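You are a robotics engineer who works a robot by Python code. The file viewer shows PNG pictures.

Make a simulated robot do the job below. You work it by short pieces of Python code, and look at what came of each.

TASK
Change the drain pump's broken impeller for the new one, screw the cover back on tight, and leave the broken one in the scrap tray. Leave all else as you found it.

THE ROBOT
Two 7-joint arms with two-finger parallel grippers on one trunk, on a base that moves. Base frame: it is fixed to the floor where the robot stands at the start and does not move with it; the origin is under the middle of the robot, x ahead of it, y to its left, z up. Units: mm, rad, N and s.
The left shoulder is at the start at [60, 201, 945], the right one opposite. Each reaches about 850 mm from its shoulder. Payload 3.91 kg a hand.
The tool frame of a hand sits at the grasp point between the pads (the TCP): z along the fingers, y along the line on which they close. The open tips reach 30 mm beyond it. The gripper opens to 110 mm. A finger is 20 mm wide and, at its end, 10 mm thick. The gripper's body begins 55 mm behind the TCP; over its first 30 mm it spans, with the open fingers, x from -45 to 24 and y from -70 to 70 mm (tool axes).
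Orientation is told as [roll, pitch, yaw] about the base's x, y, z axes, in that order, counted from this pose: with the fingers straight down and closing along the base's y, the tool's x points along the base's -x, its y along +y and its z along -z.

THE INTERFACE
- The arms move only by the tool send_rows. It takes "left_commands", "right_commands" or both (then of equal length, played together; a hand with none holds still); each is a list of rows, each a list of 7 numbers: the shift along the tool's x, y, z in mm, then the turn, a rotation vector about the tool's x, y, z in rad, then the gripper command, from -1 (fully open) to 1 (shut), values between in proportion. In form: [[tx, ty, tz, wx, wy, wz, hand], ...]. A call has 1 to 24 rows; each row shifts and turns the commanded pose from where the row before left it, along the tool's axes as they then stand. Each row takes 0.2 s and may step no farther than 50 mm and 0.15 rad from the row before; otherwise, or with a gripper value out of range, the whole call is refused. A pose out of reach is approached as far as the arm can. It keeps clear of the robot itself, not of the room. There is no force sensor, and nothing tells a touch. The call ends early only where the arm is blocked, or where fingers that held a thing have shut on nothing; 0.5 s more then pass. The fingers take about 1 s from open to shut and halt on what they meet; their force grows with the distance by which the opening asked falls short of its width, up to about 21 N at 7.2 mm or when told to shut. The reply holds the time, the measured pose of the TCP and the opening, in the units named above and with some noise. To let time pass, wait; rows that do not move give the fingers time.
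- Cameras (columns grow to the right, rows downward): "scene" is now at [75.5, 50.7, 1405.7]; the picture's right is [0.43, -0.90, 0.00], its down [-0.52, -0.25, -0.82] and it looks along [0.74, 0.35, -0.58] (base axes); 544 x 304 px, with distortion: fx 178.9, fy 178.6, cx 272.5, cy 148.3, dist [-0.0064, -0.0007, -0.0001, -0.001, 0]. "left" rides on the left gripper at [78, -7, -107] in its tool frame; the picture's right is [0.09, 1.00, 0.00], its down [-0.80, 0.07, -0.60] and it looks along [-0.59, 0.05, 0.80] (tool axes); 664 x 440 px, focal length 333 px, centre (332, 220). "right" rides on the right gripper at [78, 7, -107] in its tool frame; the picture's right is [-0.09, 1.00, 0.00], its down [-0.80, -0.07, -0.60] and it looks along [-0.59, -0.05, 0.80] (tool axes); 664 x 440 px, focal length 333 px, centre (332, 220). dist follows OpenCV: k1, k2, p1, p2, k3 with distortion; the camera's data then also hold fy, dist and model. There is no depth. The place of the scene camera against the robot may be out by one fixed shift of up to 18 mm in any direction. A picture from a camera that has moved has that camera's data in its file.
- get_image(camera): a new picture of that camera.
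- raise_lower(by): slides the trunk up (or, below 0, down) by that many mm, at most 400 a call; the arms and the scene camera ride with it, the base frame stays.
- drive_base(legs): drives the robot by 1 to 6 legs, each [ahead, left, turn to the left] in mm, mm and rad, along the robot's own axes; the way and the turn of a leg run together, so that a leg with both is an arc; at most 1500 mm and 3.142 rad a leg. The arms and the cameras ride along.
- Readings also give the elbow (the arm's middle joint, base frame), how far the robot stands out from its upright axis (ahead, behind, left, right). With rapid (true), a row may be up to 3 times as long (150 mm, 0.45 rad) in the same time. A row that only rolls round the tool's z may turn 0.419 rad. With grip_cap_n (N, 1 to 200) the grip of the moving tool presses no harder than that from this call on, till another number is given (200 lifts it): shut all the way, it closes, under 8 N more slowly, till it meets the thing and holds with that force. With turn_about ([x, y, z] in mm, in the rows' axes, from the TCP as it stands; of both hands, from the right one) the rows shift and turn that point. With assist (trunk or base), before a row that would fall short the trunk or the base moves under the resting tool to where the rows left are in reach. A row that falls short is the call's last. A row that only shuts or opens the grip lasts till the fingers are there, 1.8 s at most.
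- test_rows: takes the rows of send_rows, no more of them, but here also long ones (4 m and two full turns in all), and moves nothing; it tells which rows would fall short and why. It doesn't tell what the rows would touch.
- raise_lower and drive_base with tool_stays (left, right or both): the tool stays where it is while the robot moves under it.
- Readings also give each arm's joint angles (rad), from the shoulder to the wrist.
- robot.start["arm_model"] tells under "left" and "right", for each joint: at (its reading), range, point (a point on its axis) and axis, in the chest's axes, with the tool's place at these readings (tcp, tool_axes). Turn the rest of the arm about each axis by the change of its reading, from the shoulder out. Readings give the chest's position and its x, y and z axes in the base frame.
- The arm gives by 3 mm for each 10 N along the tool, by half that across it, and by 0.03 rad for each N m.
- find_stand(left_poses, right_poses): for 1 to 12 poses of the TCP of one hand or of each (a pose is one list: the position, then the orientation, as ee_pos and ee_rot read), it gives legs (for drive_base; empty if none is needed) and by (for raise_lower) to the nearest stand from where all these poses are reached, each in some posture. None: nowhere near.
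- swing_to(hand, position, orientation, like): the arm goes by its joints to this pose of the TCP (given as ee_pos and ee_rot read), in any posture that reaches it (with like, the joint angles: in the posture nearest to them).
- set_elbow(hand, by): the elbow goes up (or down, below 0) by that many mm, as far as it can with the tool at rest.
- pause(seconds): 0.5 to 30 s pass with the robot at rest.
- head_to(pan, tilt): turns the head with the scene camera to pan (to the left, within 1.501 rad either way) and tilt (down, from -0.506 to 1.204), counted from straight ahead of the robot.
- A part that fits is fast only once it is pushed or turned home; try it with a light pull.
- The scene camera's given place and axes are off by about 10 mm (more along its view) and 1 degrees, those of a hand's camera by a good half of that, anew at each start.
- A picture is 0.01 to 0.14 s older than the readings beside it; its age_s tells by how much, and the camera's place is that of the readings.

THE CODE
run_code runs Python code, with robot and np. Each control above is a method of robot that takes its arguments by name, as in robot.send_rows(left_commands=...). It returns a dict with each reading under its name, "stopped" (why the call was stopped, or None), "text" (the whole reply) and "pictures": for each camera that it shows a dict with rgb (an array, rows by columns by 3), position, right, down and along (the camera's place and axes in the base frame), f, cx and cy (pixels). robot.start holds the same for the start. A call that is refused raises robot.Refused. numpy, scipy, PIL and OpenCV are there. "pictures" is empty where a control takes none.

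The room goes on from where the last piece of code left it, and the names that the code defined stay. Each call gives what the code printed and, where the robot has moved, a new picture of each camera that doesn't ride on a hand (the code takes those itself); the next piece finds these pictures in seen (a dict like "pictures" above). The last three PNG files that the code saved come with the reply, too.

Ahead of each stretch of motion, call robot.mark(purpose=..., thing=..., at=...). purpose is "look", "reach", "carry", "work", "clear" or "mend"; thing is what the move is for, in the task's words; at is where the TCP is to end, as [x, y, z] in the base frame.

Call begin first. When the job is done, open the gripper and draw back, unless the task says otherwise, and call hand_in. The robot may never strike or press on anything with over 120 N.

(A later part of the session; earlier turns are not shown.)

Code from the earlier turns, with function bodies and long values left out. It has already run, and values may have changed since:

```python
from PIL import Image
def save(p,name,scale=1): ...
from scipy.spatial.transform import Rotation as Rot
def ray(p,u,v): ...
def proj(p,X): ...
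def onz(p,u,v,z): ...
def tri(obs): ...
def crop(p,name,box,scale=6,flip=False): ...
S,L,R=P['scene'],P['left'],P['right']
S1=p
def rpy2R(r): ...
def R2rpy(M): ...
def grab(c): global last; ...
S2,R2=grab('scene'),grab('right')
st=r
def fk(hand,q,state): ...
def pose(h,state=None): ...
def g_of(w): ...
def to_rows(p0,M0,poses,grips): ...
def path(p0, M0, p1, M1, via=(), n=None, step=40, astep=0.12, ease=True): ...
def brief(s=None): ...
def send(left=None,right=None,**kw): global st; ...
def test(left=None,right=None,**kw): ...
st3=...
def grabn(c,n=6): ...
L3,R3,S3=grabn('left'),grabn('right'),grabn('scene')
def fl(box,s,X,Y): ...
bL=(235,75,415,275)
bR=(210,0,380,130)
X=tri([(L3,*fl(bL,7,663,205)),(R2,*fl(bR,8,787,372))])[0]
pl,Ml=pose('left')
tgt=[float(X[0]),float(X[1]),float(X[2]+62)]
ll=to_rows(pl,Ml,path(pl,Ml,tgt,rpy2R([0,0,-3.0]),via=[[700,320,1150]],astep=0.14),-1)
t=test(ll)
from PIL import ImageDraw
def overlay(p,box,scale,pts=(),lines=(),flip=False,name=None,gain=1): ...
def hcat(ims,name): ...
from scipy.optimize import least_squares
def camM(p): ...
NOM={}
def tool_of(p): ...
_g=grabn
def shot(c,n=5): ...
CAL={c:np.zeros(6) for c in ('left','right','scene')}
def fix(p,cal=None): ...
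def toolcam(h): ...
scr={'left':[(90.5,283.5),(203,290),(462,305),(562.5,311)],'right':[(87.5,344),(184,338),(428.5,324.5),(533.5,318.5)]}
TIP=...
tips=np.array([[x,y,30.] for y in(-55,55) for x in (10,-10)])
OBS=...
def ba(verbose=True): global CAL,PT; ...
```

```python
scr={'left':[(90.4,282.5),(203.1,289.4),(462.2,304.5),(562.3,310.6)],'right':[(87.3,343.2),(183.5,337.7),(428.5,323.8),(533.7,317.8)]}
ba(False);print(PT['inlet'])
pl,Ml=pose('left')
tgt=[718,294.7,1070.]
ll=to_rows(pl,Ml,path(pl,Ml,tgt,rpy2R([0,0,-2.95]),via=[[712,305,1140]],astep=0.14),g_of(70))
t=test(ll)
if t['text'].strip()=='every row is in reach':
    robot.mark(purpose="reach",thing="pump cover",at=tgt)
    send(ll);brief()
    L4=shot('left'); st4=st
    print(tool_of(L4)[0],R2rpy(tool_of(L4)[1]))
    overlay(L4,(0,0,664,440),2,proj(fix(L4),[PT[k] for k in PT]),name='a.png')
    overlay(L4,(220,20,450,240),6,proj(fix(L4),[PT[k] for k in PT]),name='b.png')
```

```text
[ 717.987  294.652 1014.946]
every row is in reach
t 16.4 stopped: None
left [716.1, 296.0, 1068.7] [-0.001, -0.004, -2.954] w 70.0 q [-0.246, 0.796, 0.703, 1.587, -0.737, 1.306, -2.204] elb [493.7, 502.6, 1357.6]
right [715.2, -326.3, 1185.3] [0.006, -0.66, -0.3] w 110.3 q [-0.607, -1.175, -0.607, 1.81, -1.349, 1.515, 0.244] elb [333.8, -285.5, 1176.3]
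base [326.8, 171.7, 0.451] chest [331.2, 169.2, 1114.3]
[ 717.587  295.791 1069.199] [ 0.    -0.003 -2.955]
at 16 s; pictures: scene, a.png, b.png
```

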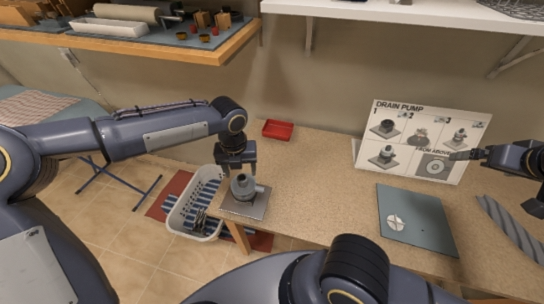

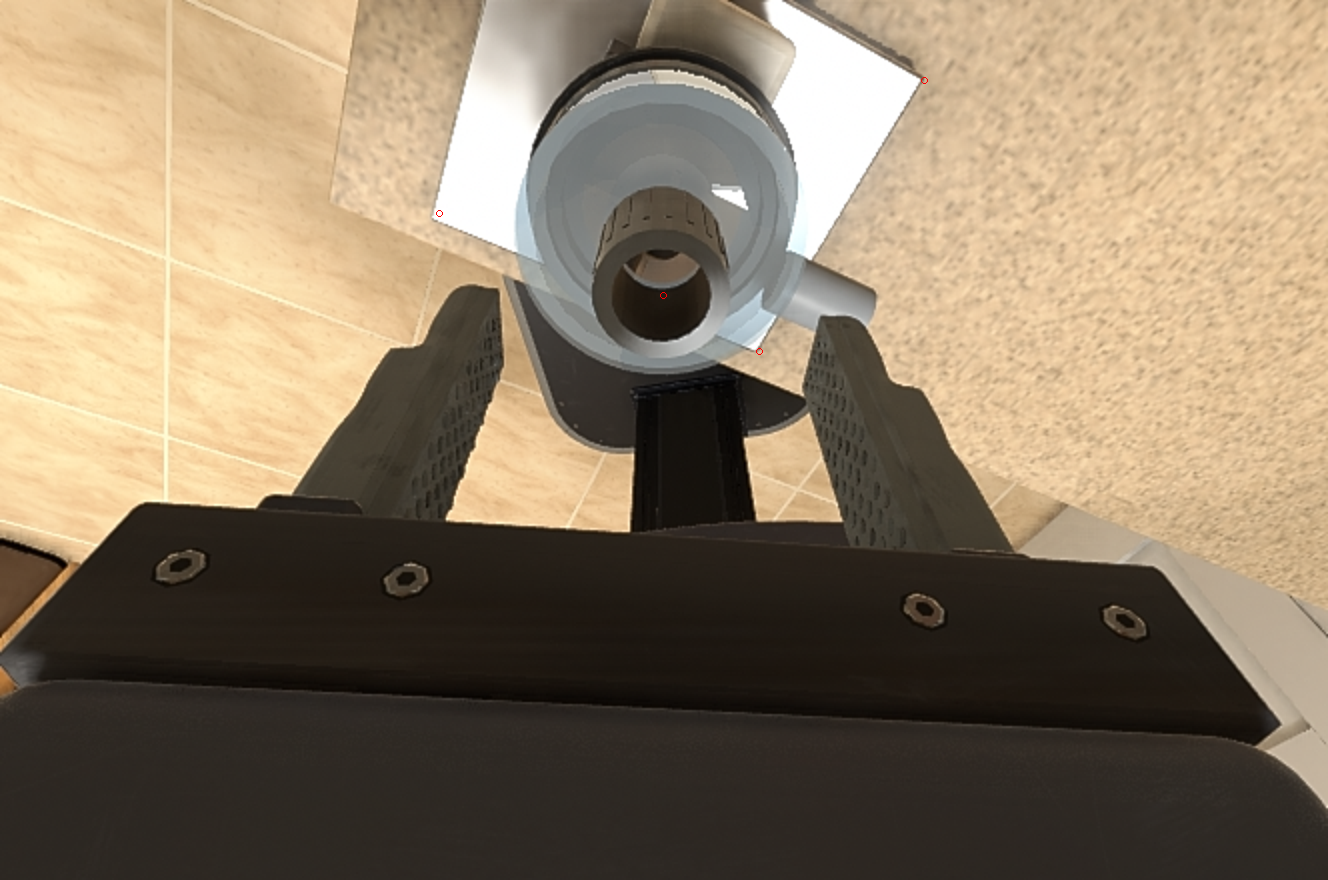

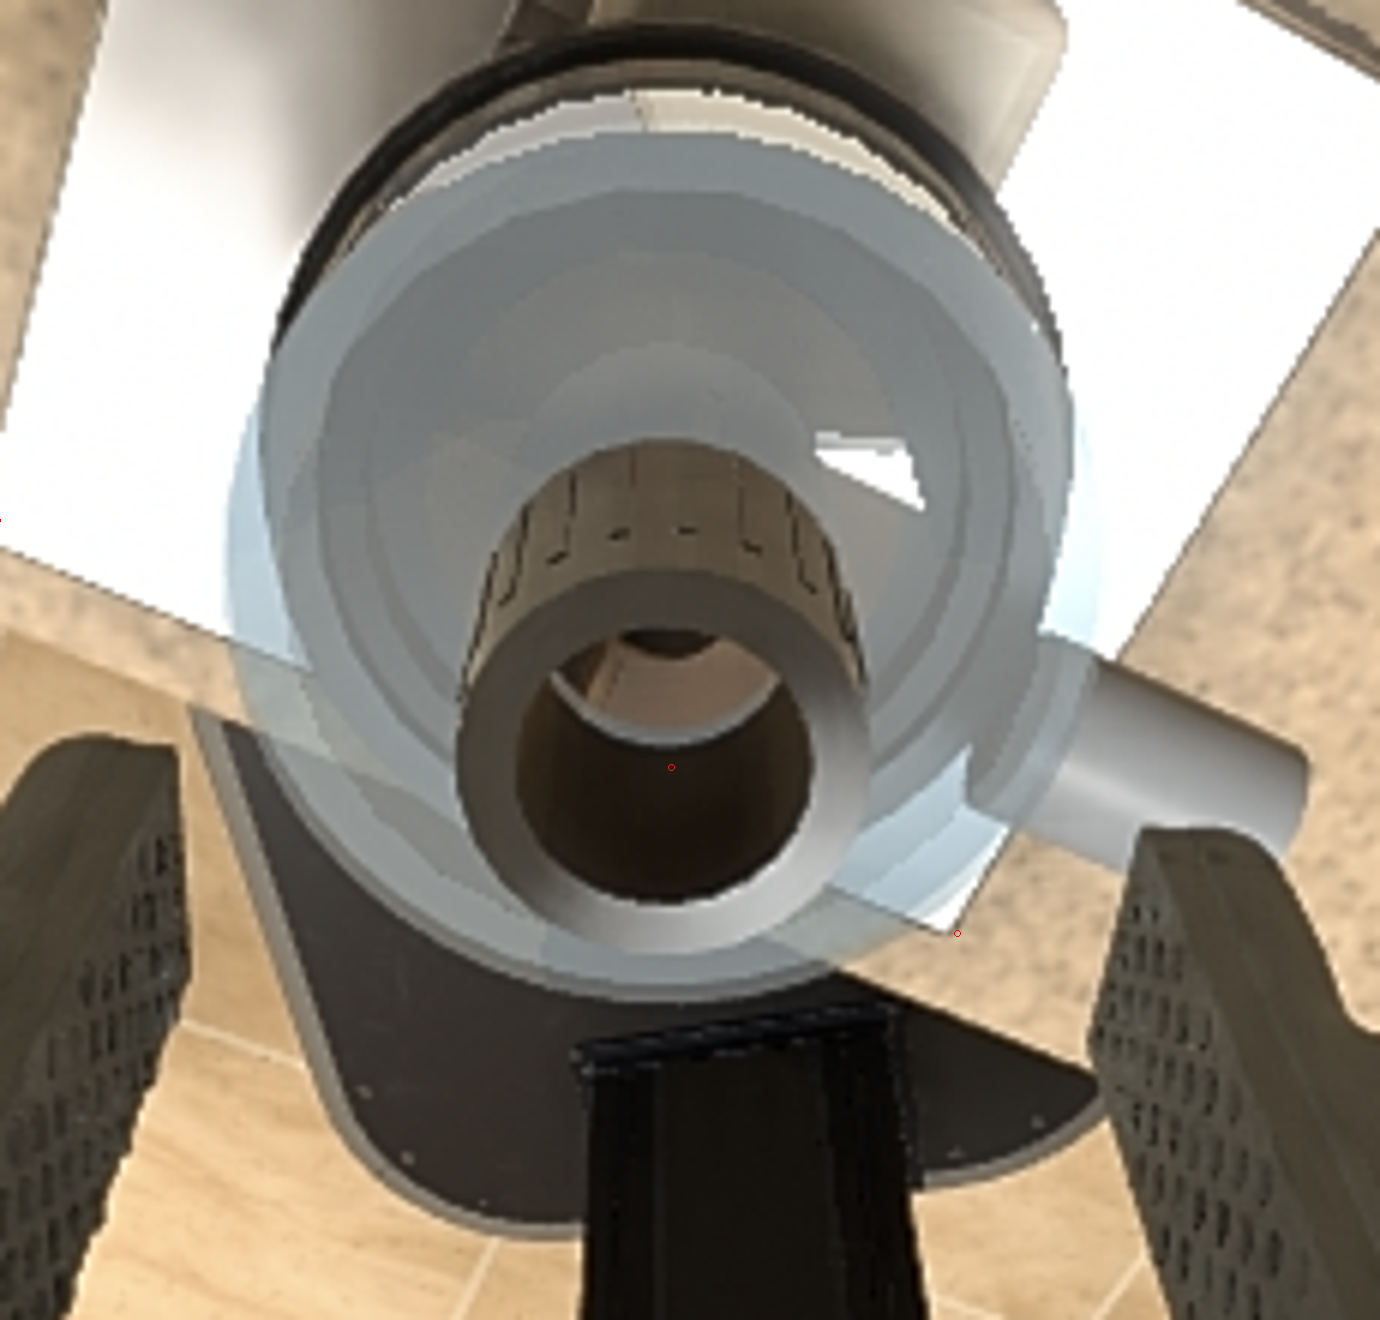

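```python
OBS['inlet'].append((L4,330.5,148.5))
OBS['A'].append((L4,216,108.5));OBS['B'].append((L4,220+949/6,20+938/6));OBS['C'].append((L4,461.7,39.6))
ba()
def circ(c,z,r,n=72,a0=0,a1=2*np.pi):
    a=np.linspace(a0,a1,n);return np.stack([c[0]+r*np.cos(a),c[1]+r*np.sin(a),np.full(n,z)],1)
def fitcirc(obs,x0,fixed={}):
    free=[i for i in range(4) if i not in fixed]
    def full(y):
        x=np.array(x0,float);x[free]=y
        for i,v in fixed.items():x[i]=v
        return x
    rays=[ray(fix(p),u,v) for p,u,v in obs]
    def res(y):
        x=full(y);return [np.linalg.norm((o+d*(x[2]-o[2])/d[2])[:2]-x[:2])-x[3] for o,d in rays]
    s=least_squares(res,np.array(x0,float)[free]);return full(s.x).round(2),np.round(s.fun,1)
def cp(p,box,s,pts,flip=False):
    return [(p,*(fl(box,s,X,Y) if flip else (box[0]+X/s,box[1]+Y/s))) for X,Y in pts]
b4=(220,20,450,240)
print('inlet in',fitcirc(cp(L4,b4,6,[(516,765),(811,767),(665,628),(663,904)])+cp(L3,bL,7,[(569,204),(757,204),(663,134),(663,274)],True),[718,295,1015,13]))
print('inlet out',fitcirc(cp(L4,b4,6,[(456,762),(871,765),(665,567),(663,955)])+cp(L3,bL,7,[(531,206),(795,206),(663,108),(663,306)],True),[718,295,1015,18]))
print('cover top',fitcirc(cp(L4,b4,6,[(224,570),(1106,570),(665,131),(665,986)])+cp(L3,bL,7,[(363,375),(951,375),(660,616),(500,174)],True),[718,295,985,45]))
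c=PT['inlet']
print('cover bottom',fitcirc(cp(L4,b4,6,[(665,58),(480,112),(880,126)])+cp(L3,bL,7,[(655,750),(500,712),(800,712)],True),[718,295,945,44],{0:c[0],1:c[1]}))
print('inlet base',fitcirc(cp(L4,b4,6,[(665,438)])+cp(L3,bL,7,[(657,455)],True),[718,295,985,18],{0:c[0],1:c[1],3:18}))
```

```text
cost 20.065671973032373 {'left': array([ 1.4  ,  3.072,  5.12 , -0.004,  0.   , -0.   ]), 'right': array([ 3.187, -4.353,  1.466,  0.001,  0.008,  0.001]), 'scene': array([ 0.377,  7.079, 20.303, -0.006,  0.002, -0.006])} screws [ 22.4    25.174  45.82  -61.964]
left [ 0.144  0.021  0.051  1.876 -0.167 -0.226 -0.418  1.114]
right [-0.288 -0.785  0.12   0.556 -0.092 -1.817 -0.763 -0.021]
inlet [ 717.9  295.3 1015.6] sd [0.4 0.3 0.9] [0.1, 0.1, 0.3, 0.6, 0.4, 0.1]
A [662.2 388.2 868.2] sd [0.6 0.7 1.9] [1.0, 0.6, 1.4, 0.4, 0.7, 0.5, 1.1]
D [798.2 368.3 872.4] sd [1.8 1.  4.3] [0.0, 0.0]
C [773.4 201.2 870. ] sd [0.6 0.7 1.8] [0.2, 0.7, 0.6, 0.3, 0.8, 0.2]
B [637.5 222.3 871.7] sd [0.7 0.8 2.1] [0.2, 0.7, 1.0, 0.5, 0.1]
far [1216.8  350.2  855.2] sd [6.9 1.4 5.4] [0.1, 0.2, 1.3]
inlet in (array([ 717.94,  295.28, 1015.92,   12.62]), array([-0.1, -0.1, -0. ,  0. ,  0.2,  0.1, -0.1, -0.1]))
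inlet out (array([ 717.83,  295.3 , 1015.74,   17.77]), array([-0.2, -0.1, -0.1,  0.1,  0.3,  0.1, -0. ,  0. ]))
cover top (array([718.2 , 295.24, 979.86,  43.44]), array([ 0.1, -0. , -0.6, -0.7, -0.2,  0.3,  0.4,  0.6]))
cover bottom (array([717.86, 295.34, 940.67,  43.61]), array([ 0.2, -0.3,  0.1, -0. ,  0.4, -0.4]))
inlet base (array([717.86, 295.34, 981.82,  18.  ]), array([-0.1,  0. ]))
at 16 s; pictures: none, as the robot has not moved
```

```python
AX=np.array([717.9,295.3])
pl,Ml=tool_of(L4)
tgt=[717.9,295.3,1015.5]
robot.mark(purpose="reach",thing="pump cover",at=tgt)
send(to_rows(pl,Ml,path(pl,Ml,tgt,rpy2R([0,0,-2.955]),n=4),g_of(56)));brief()
L5=shot('left');print(tool_of(L5)[0],R2rpy(tool_of(L5)[1]))
def cover_lines(p,dz=0,c=None):
    c=AX if c is None else c
    return [proj(fix(p),circ(c,z+dz,r)) for z,r in ((1015.8,12.6),(1015.8,17.8),(981,43.5),(940.7,43.6))]
overlay(L5,(150,0,510,280),4,proj(fix(L5),[PT[k] for k in 'ABCD']),cover_lines(L5),name='a.png')
```

```text
t 17.6 stopped: None
left [718.4, 295.0, 1015.9] [-0.002, 0.003, -2.953] w 56.0 q [-0.241, 0.869, 0.649, 1.653, -0.81, 1.176, -2.155] elb [514.0, 500.4, 1339.5]
right [715.3, -326.4, 1185.3] [0.006, -0.66, -0.3] w 110.3 q [-0.607, -1.175, -0.607, 1.81, -1.349, 1.515, 0.244] elb [333.8, -285.5, 1176.3]
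base [326.9, 171.8, 0.451] chest [331.3, 169.1, 1114.3]
[ 717.981  294.27  1014.646] [-0.001  0.003 -2.954]
at 18 s; pictures: scene, a.png
```

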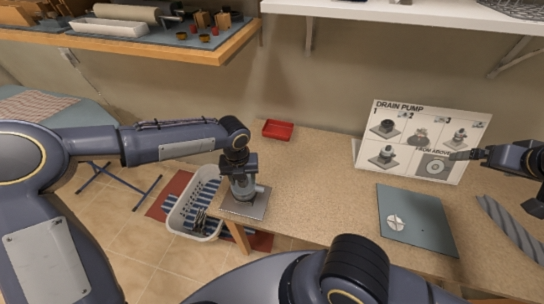

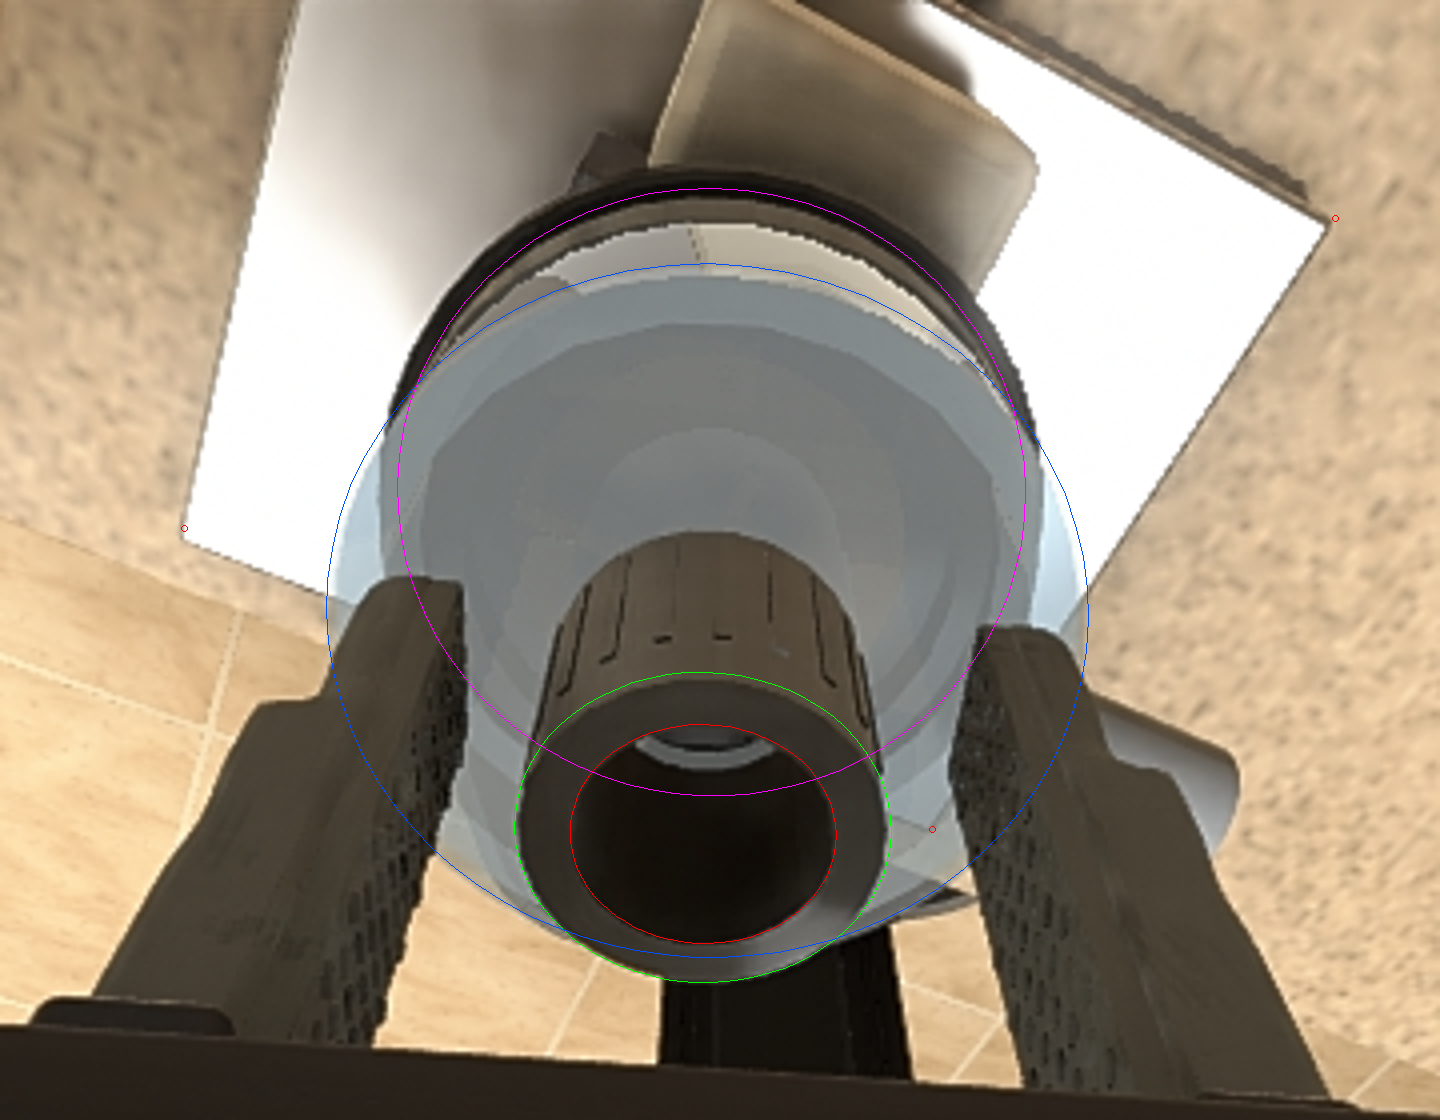

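```python
def intool(p):
    q=toolcam(p['cam']);q['rgb']=p['rgb'];return q
print(fitcirc(cp(intool(L5),(150,0,510,280),4,[(571,835),(834,835),(703,731),(703,942)]),[0,0,0,12.5],{3:12.5}))
robot.mark(purpose="work",thing="pump cover",at=[717.9,295.3,1015])
send([[0,-0.8,0,0,0,0,g_of(40)],[0,0,0,0,0,0,1]]);brief()
L6=shot('left');st6=st
send([[0,0,0,0,0,-0.08,1],[0,0,-0.05,0,0,-0.12,1],[0,0,-0.1,0,0,-0.15,1]]);brief()
L7=shot('left');S7=shot('scene')
for p,nm in((L6,'a.png'),(L7,'b.png')):
    print(tool_of(p)[0],R2rpy(tool_of(p)[1]))
    overlay(p,(150,0,510,280),4,proj(fix(p),[PT[k] for k in 'ABCD']),cover_lines(p)[:1],name=nm)
```

```text
(array([-1.07, -1.02,  0.2 , 12.5 ]), array([ 0.1,  0.1, -0.1, -0.1]))
t 19.2 stopped: None
left [717.1, 295.5, 1015.4] [-0.002, 0.001, -2.953] w 33.6 q [-0.239, 0.867, 0.648, 1.653, -0.808, 1.178, -2.155] elb [513.5, 502.5, 1342.6]
right [715.4, -326.3, 1185.3] [0.006, -0.66, -0.3] w 110.3 q [-0.607, -1.175, -0.607, 1.81, -1.349, 1.515, 0.244] elb [333.8, -285.5, 1176.3]
base [326.8, 171.8, 0.451] chest [331.3, 169.2, 1114.3]
t 20.2 stopped: None
left [717.4, 296.0, 1015.7] [0.0, 0.0, -2.612] w 33.1 q [-0.281, 0.845, 0.579, 1.653, -0.756, 1.148, -1.852] elb [509.4, 492.3, 1348.6]
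right [716.2, -326.2, 1185.8] [0.006, -0.66, -0.3] w 110.3 q [-0.607, -1.175, -0.609, 1.81, -1.349, 1.515, 0.244] elb [333.8, -285.5, 1176.3]
base [326.9, 171.8, 0.451] chest [331.3, 169.4, 1114.5]
[ 717.167  295.675 1014.565] [-0.002  0.    -2.953]
[ 718.886  294.324 1015.479] [ 0.001 -0.002 -2.612]
at 20 s; pictures: scene, a.png, b.png
```

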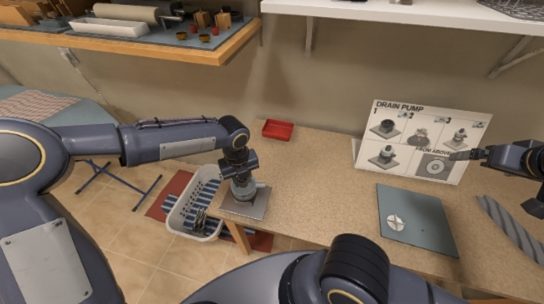

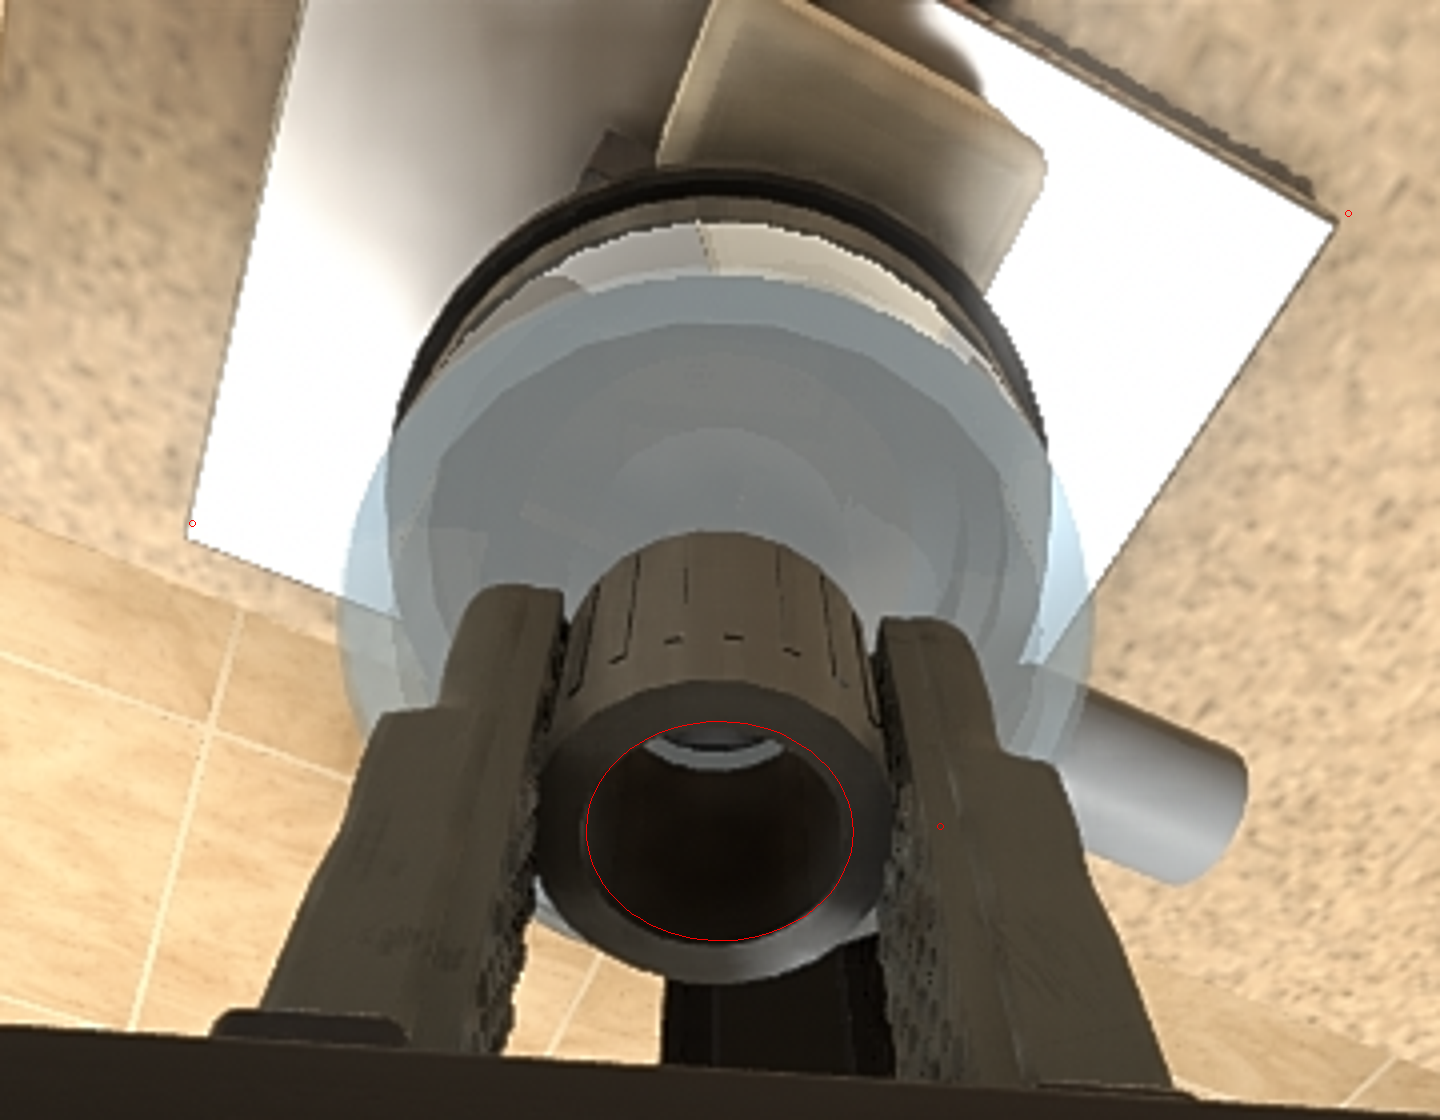

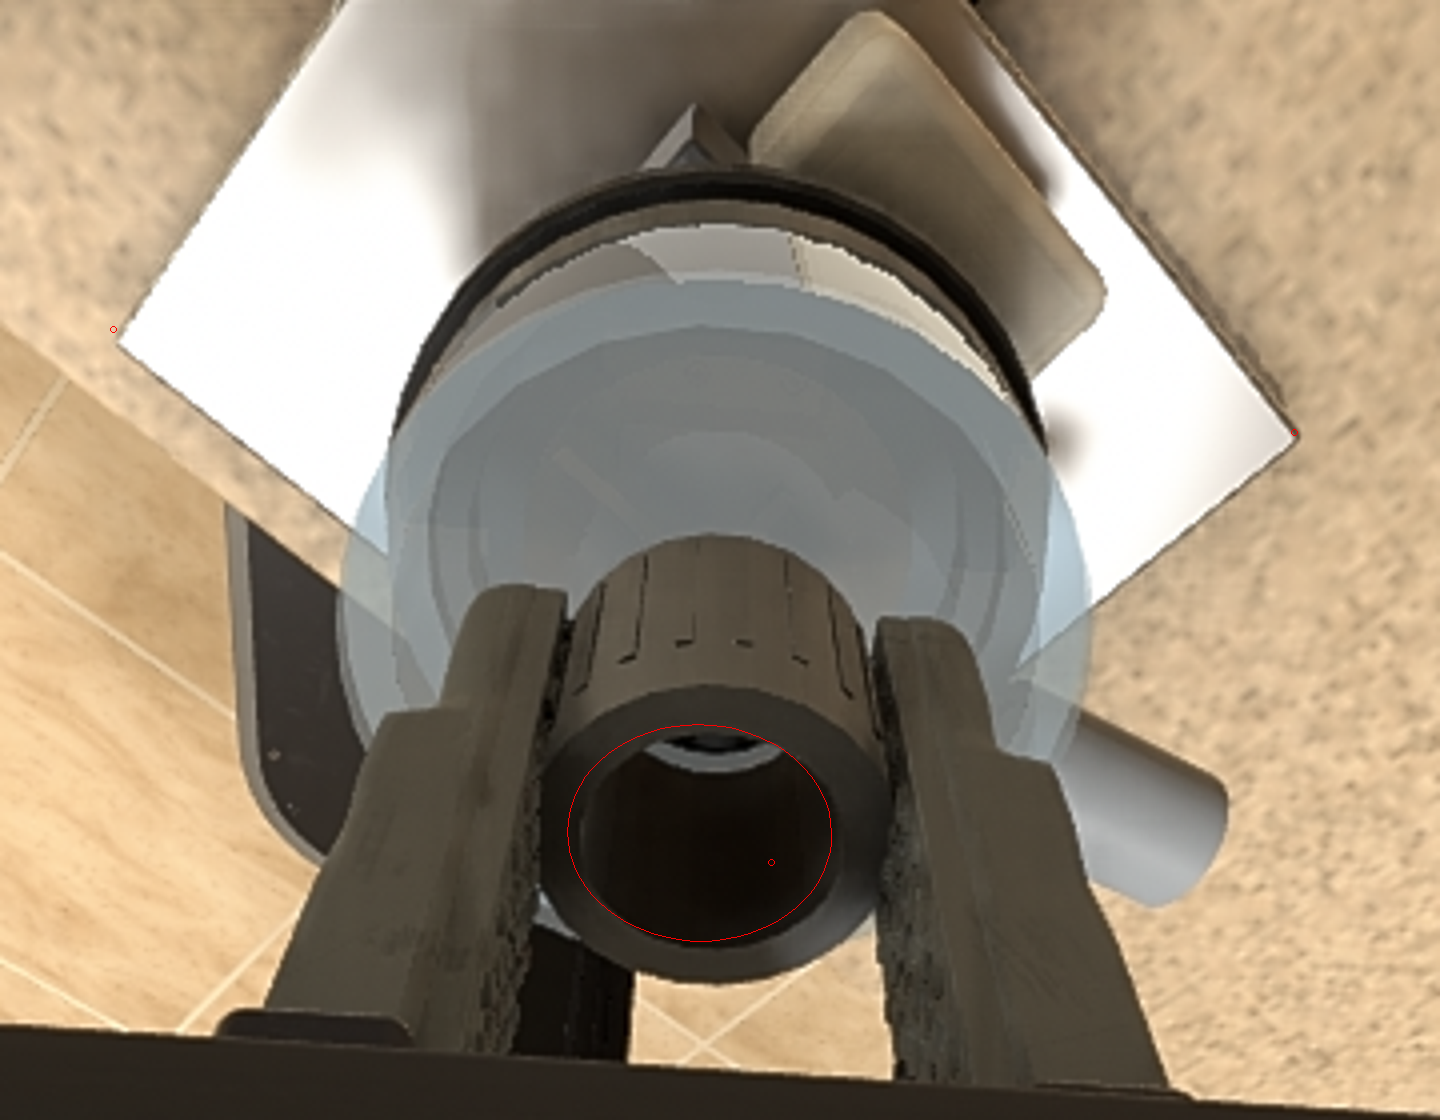

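```python
pr,Mr=pose('right')
N=15
rr=to_rows(pr,Mr,path(pr,Mr,[700,125,1000],rpy2R([0,-0.55,1.4]),via=[[830,-100,1130]],n=N),g_of(75))
ll=[[0,0,-0.06,0,0,-0.1,1]]*N
t=test(ll,rr)
if t['text'].strip()=='every row is in reach':
    robot.mark(purpose="work",thing="pump cover",at=[717.9,295.3,1016])
    send(ll,rr);brief()
    L8,R8=shot('left'),shot('right');st8=st
    overlay(L8,(150,0,510,280),4,proj(fix(L8),[PT[k] for k in 'ABCD']),name='a.png')
    overlay(R8,(180,60,480,310),5,proj(fix(R8),[PT[k] for k in 'ABCD']),cover_lines(R8)[3:],flip=True,name='b.png')
```

```text
every row is in reach
t 24.1 stopped: None
left [716.2, 297.2, 1016.1] [-0.002, 0.0, -1.102] w 33.1 q [-0.485, 0.771, 0.276, 1.66, -0.532, 1.04, -0.499] elb [495.1, 449.8, 1378.3]
right [701.2, 124.2, 996.4] [0.003, -0.545, 1.399] w 74.9 q [-1.592, -1.138, -1.314, 2.459, -1.302, 1.124, -0.021] elb [625.9, -286.3, 1141.8]
base [326.8, 171.8, 0.451] chest [331.3, 169.9, 1114.7]
at 24 s; pictures: scene, a.png, b.png
```

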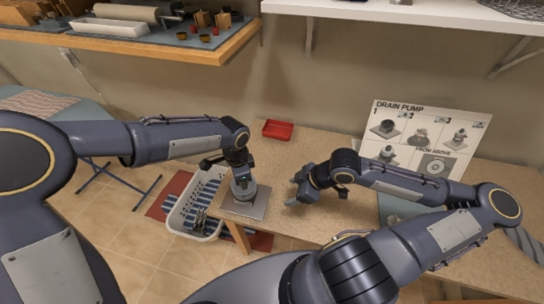

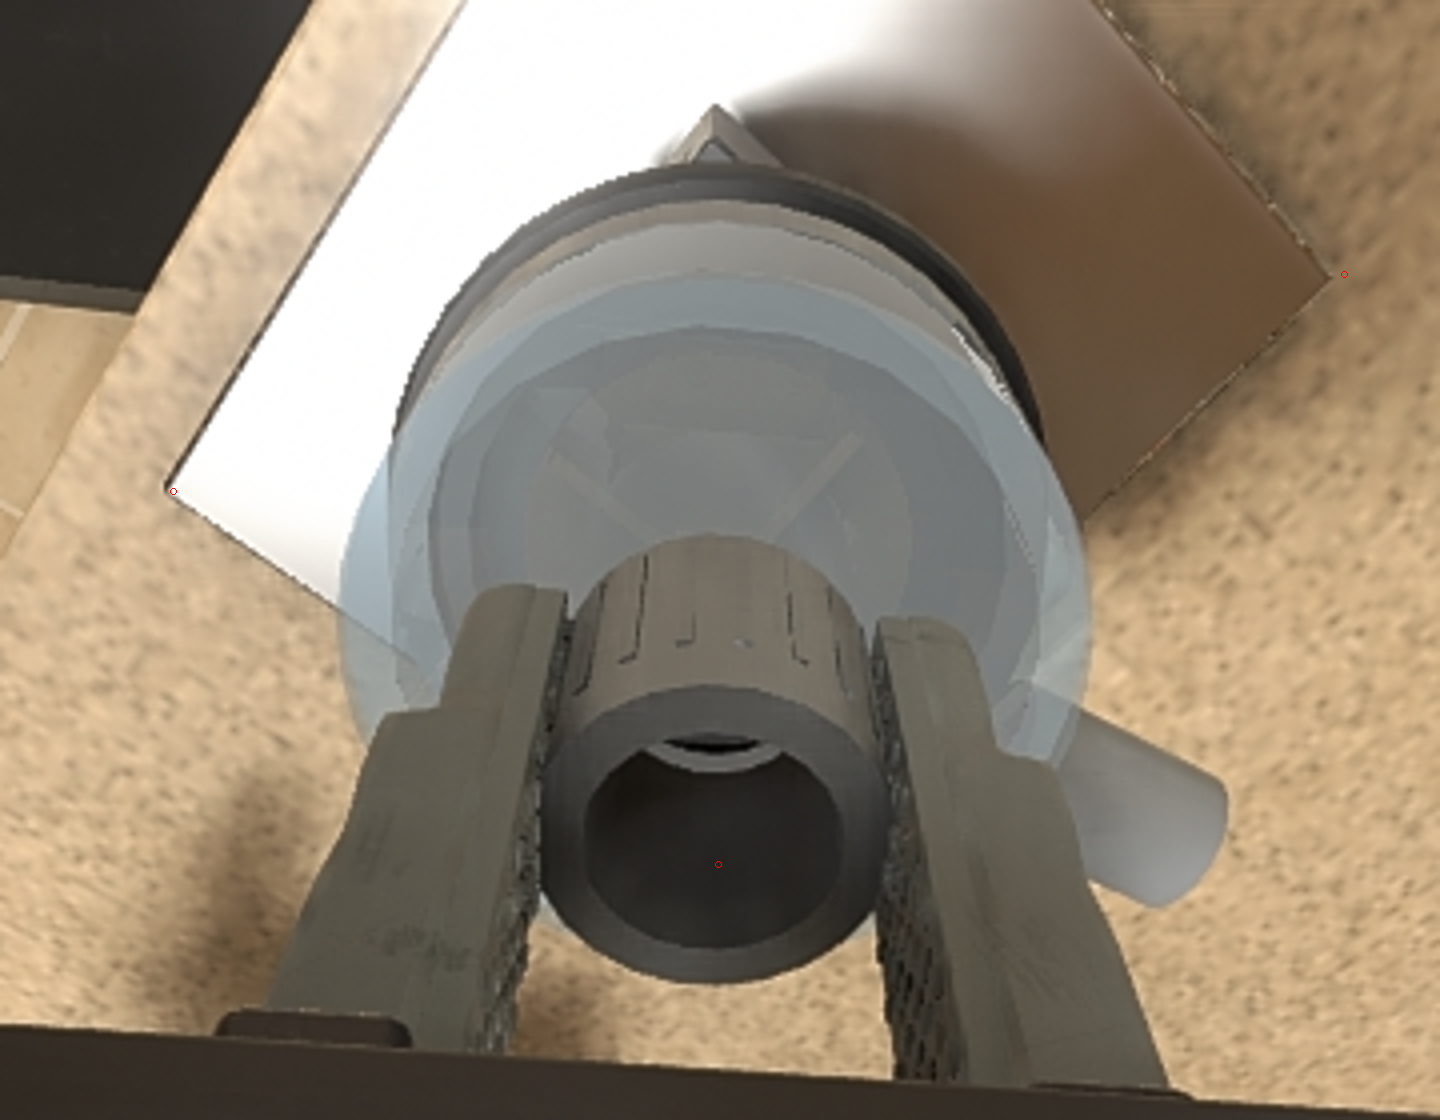

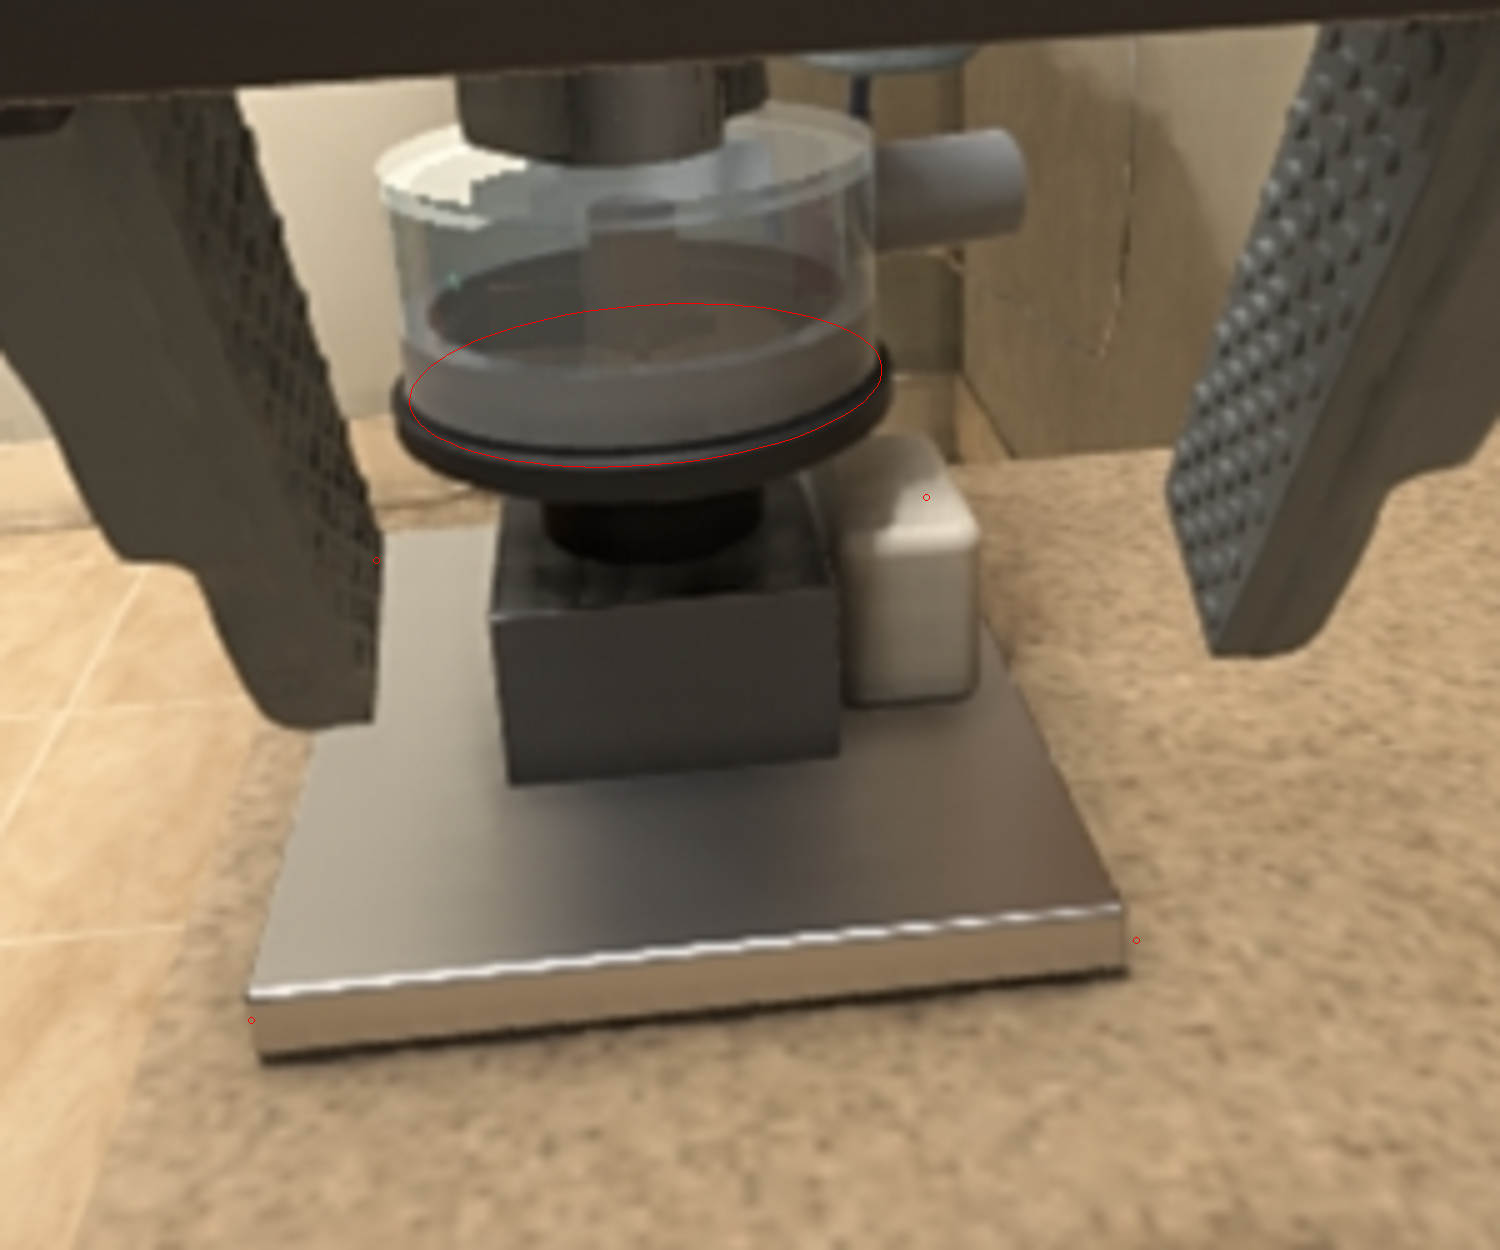

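```python
def prof(p,c0,c1,r0,r1): return p['rgb'][r0:r1,c0:c1].astype(float).mean((1,2))
def side(ps,name):
    ims=[overlay(p,(260,190,420,300),5,flip=True,gain=1.5) for p in ps]
    W=ims[0].width;H=ims[0].height;o=Image.new('RGB',(2*W,H*((len(ims)+1)//2)))
    for i,m in enumerate(ims):o.paste(m,((i%2)*W,(i//2)*H))
    o.save(name)
def fkp(h,s=None):
    s=s or st;p_,M_,_=fk(h,s[h+'_joint angles'],s);return p_.round(1),R2rpy(M_)
print(fkp('left',st6),fkp('left',st8))
print(prof(R8,352,362,210,228).round())
SIDE=[R8]
robot.mark(purpose="work",thing="pump cover",at=[717.9,295.3,1019])
send([[0,0,-0.25,0,0,-0.15,1]]*10);brief();print(fkp('left'))
SIDE.append(shot('right'));print(prof(SIDE[-1],352,362,210,228).round())
side(SIDE,'b.png')
L9=shot('left');overlay(L9,(150,0,510,280),3,proj(fix(L9),[PT[k] for k in 'ABCD']),name='a.png')
```

```text
(array([ 717.3,  295. , 1016.8]), array([-0.003,  0.003, -2.95 ])) (array([ 715. ,  295.6, 1017.6]), array([-0.   , -0.   , -1.102]))
[32. 32. 32. 32. 31. 35. 63. 86. 58. 30. 54. 80. 83. 82. 83. 83. 84. 86.]
t 26.5 stopped: None
left [715.2, 294.7, 1017.6] [-0.001, 0.0, 0.393] w 33.1 q [-0.738, 0.752, -0.079, 1.66, -0.264, 0.969, 0.794] elb [474.8, 397.3, 1399.8]
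right [701.4, 122.9, 998.3] [0.005, -0.546, 1.398] w 74.9 q [-1.59, -1.138, -1.312, 2.457, -1.299, 1.126, -0.023] elb [625.9, -286.3, 1141.8]
base [326.8, 171.7, 0.451] chest [331.2, 169.4, 1114.7]
(array([ 714.6,  294.4, 1018.8]), array([ 0.001, -0.001,  0.394]))
[32. 33. 32. 32. 31. 36. 65. 87. 58. 23. 24. 57. 87. 88. 87. 87. 88. 88.]
at 26 s; pictures: scene, b.png, a.png
```

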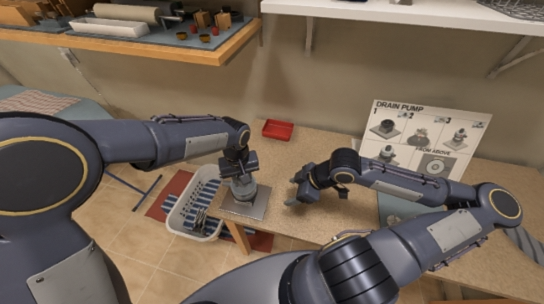

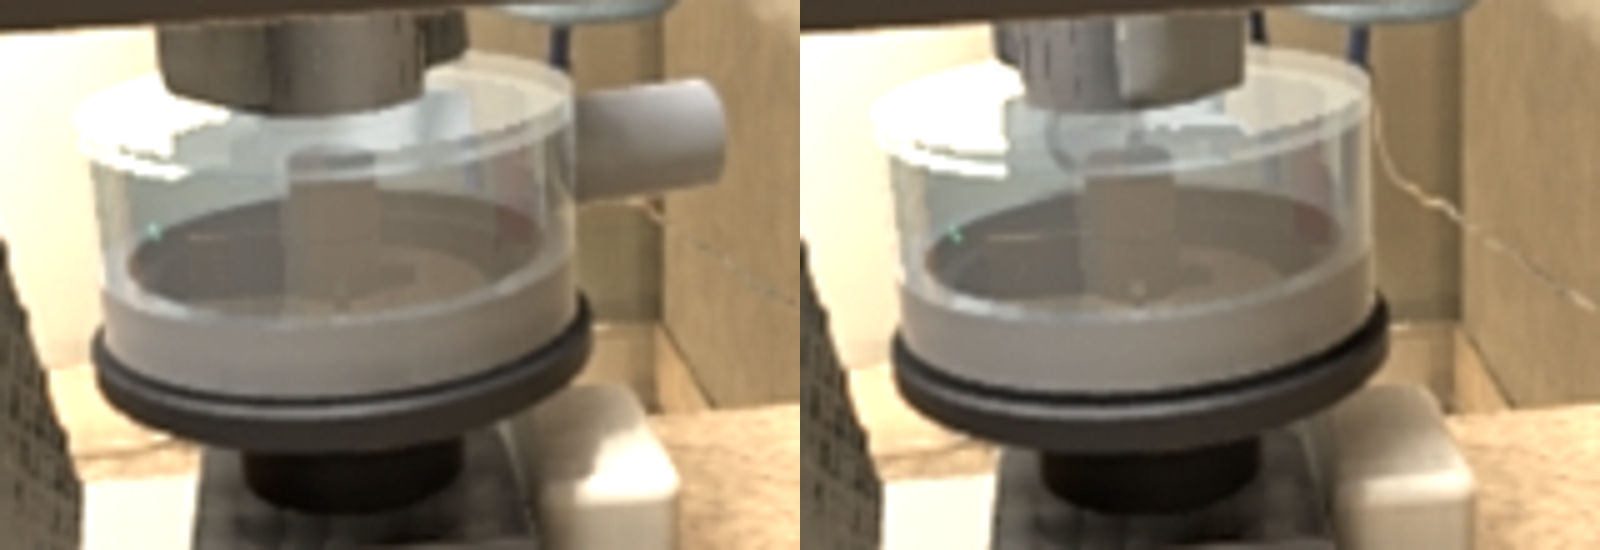

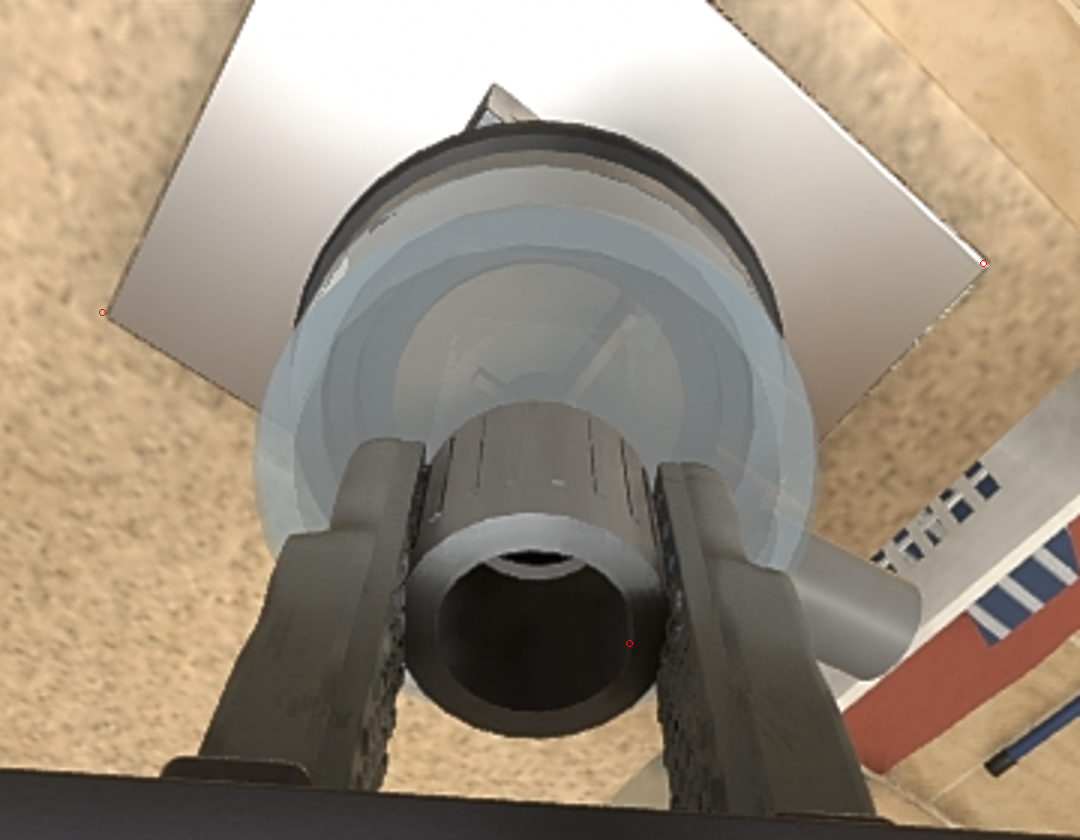

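```python
def edge(p):
    v=prof(p,352,362,218,240); i0=int(np.argmin(v[:10])); hi=np.max(v[i0:i0+12][:9]); 
    hi=min(hi,88); th=(v[i0]+hi)/2
    j=i0+int(np.argmax(v[i0:]>th)); return 218+j-1+(th-v[j-1])/(v[j]-v[j-1])
print([round(edge(p),2) for p in SIDE])
turned=3.35;LOG=[(1.85,edge(SIDE[0])),(3.35,edge(SIDE[1]))]
for d in (0.9,0.6,0.5):
    if st['left_joint angles'][6]+d>2.9: break
    n=int(np.ceil(d/0.15-1e-6))
    send([[0,0,-(0.5*d+0.4)/n,0,0,-d/n,1]]*n);turned+=d
    SIDE.append(shot('right'));e=edge(SIDE[-1])
    print(turned,round(e,2),fkp('left'),st['left_joint angles'],prof(SIDE[-1],352,362,214,232).round())
    jump=e-LOG[-1][1]-0.65*d;LOG.append((turned,e))
    if st['stopped'] or jump>0.8:break
side(SIDE[-4:],'b.png')
L9=shot('left');overlay(L9,(150,0,510,280),3,proj(fix(L9),[PT[k] for k in 'ABCD']),name='a.png')
```

```text
[np.float64(220.17), np.float64(220.97)]
4.25 221.42 (array([ 715.4,  294.2, 1019.1]), array([ 0.001, -0.001,  1.299])) [-0.895, 0.773, -0.304, 1.658, -0.079, 0.951, 1.553] [32. 36. 64. 88. 61. 27. 18. 37. 75. 89. 89. 88. 89. 89. 90. 91. 91. 91.]
4.85 222.13 (array([ 716.4,  293.8, 1018.7]), array([-0.001, -0.001,  1.9  ])) [-0.998, 0.803, -0.456, 1.655, 0.054, 0.951, 2.049] [31. 35. 62. 87. 62. 29. 21. 21. 49. 90. 91. 88. 88. 89. 90. 90. 90. 90.]
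5.35 222.31 (array([ 717. ,  293.6, 1018.9]), array([-0.002, -0.   ,  2.395])) [-1.08, 0.838, -0.581, 1.653, 0.169, 0.96, 2.454] [32. 36. 64. 89. 64. 30. 24. 21. 42. 84. 93. 91. 91. 92. 92. 92. 93. 93.]
at 30 s; pictures: scene, b.png, a.png
```

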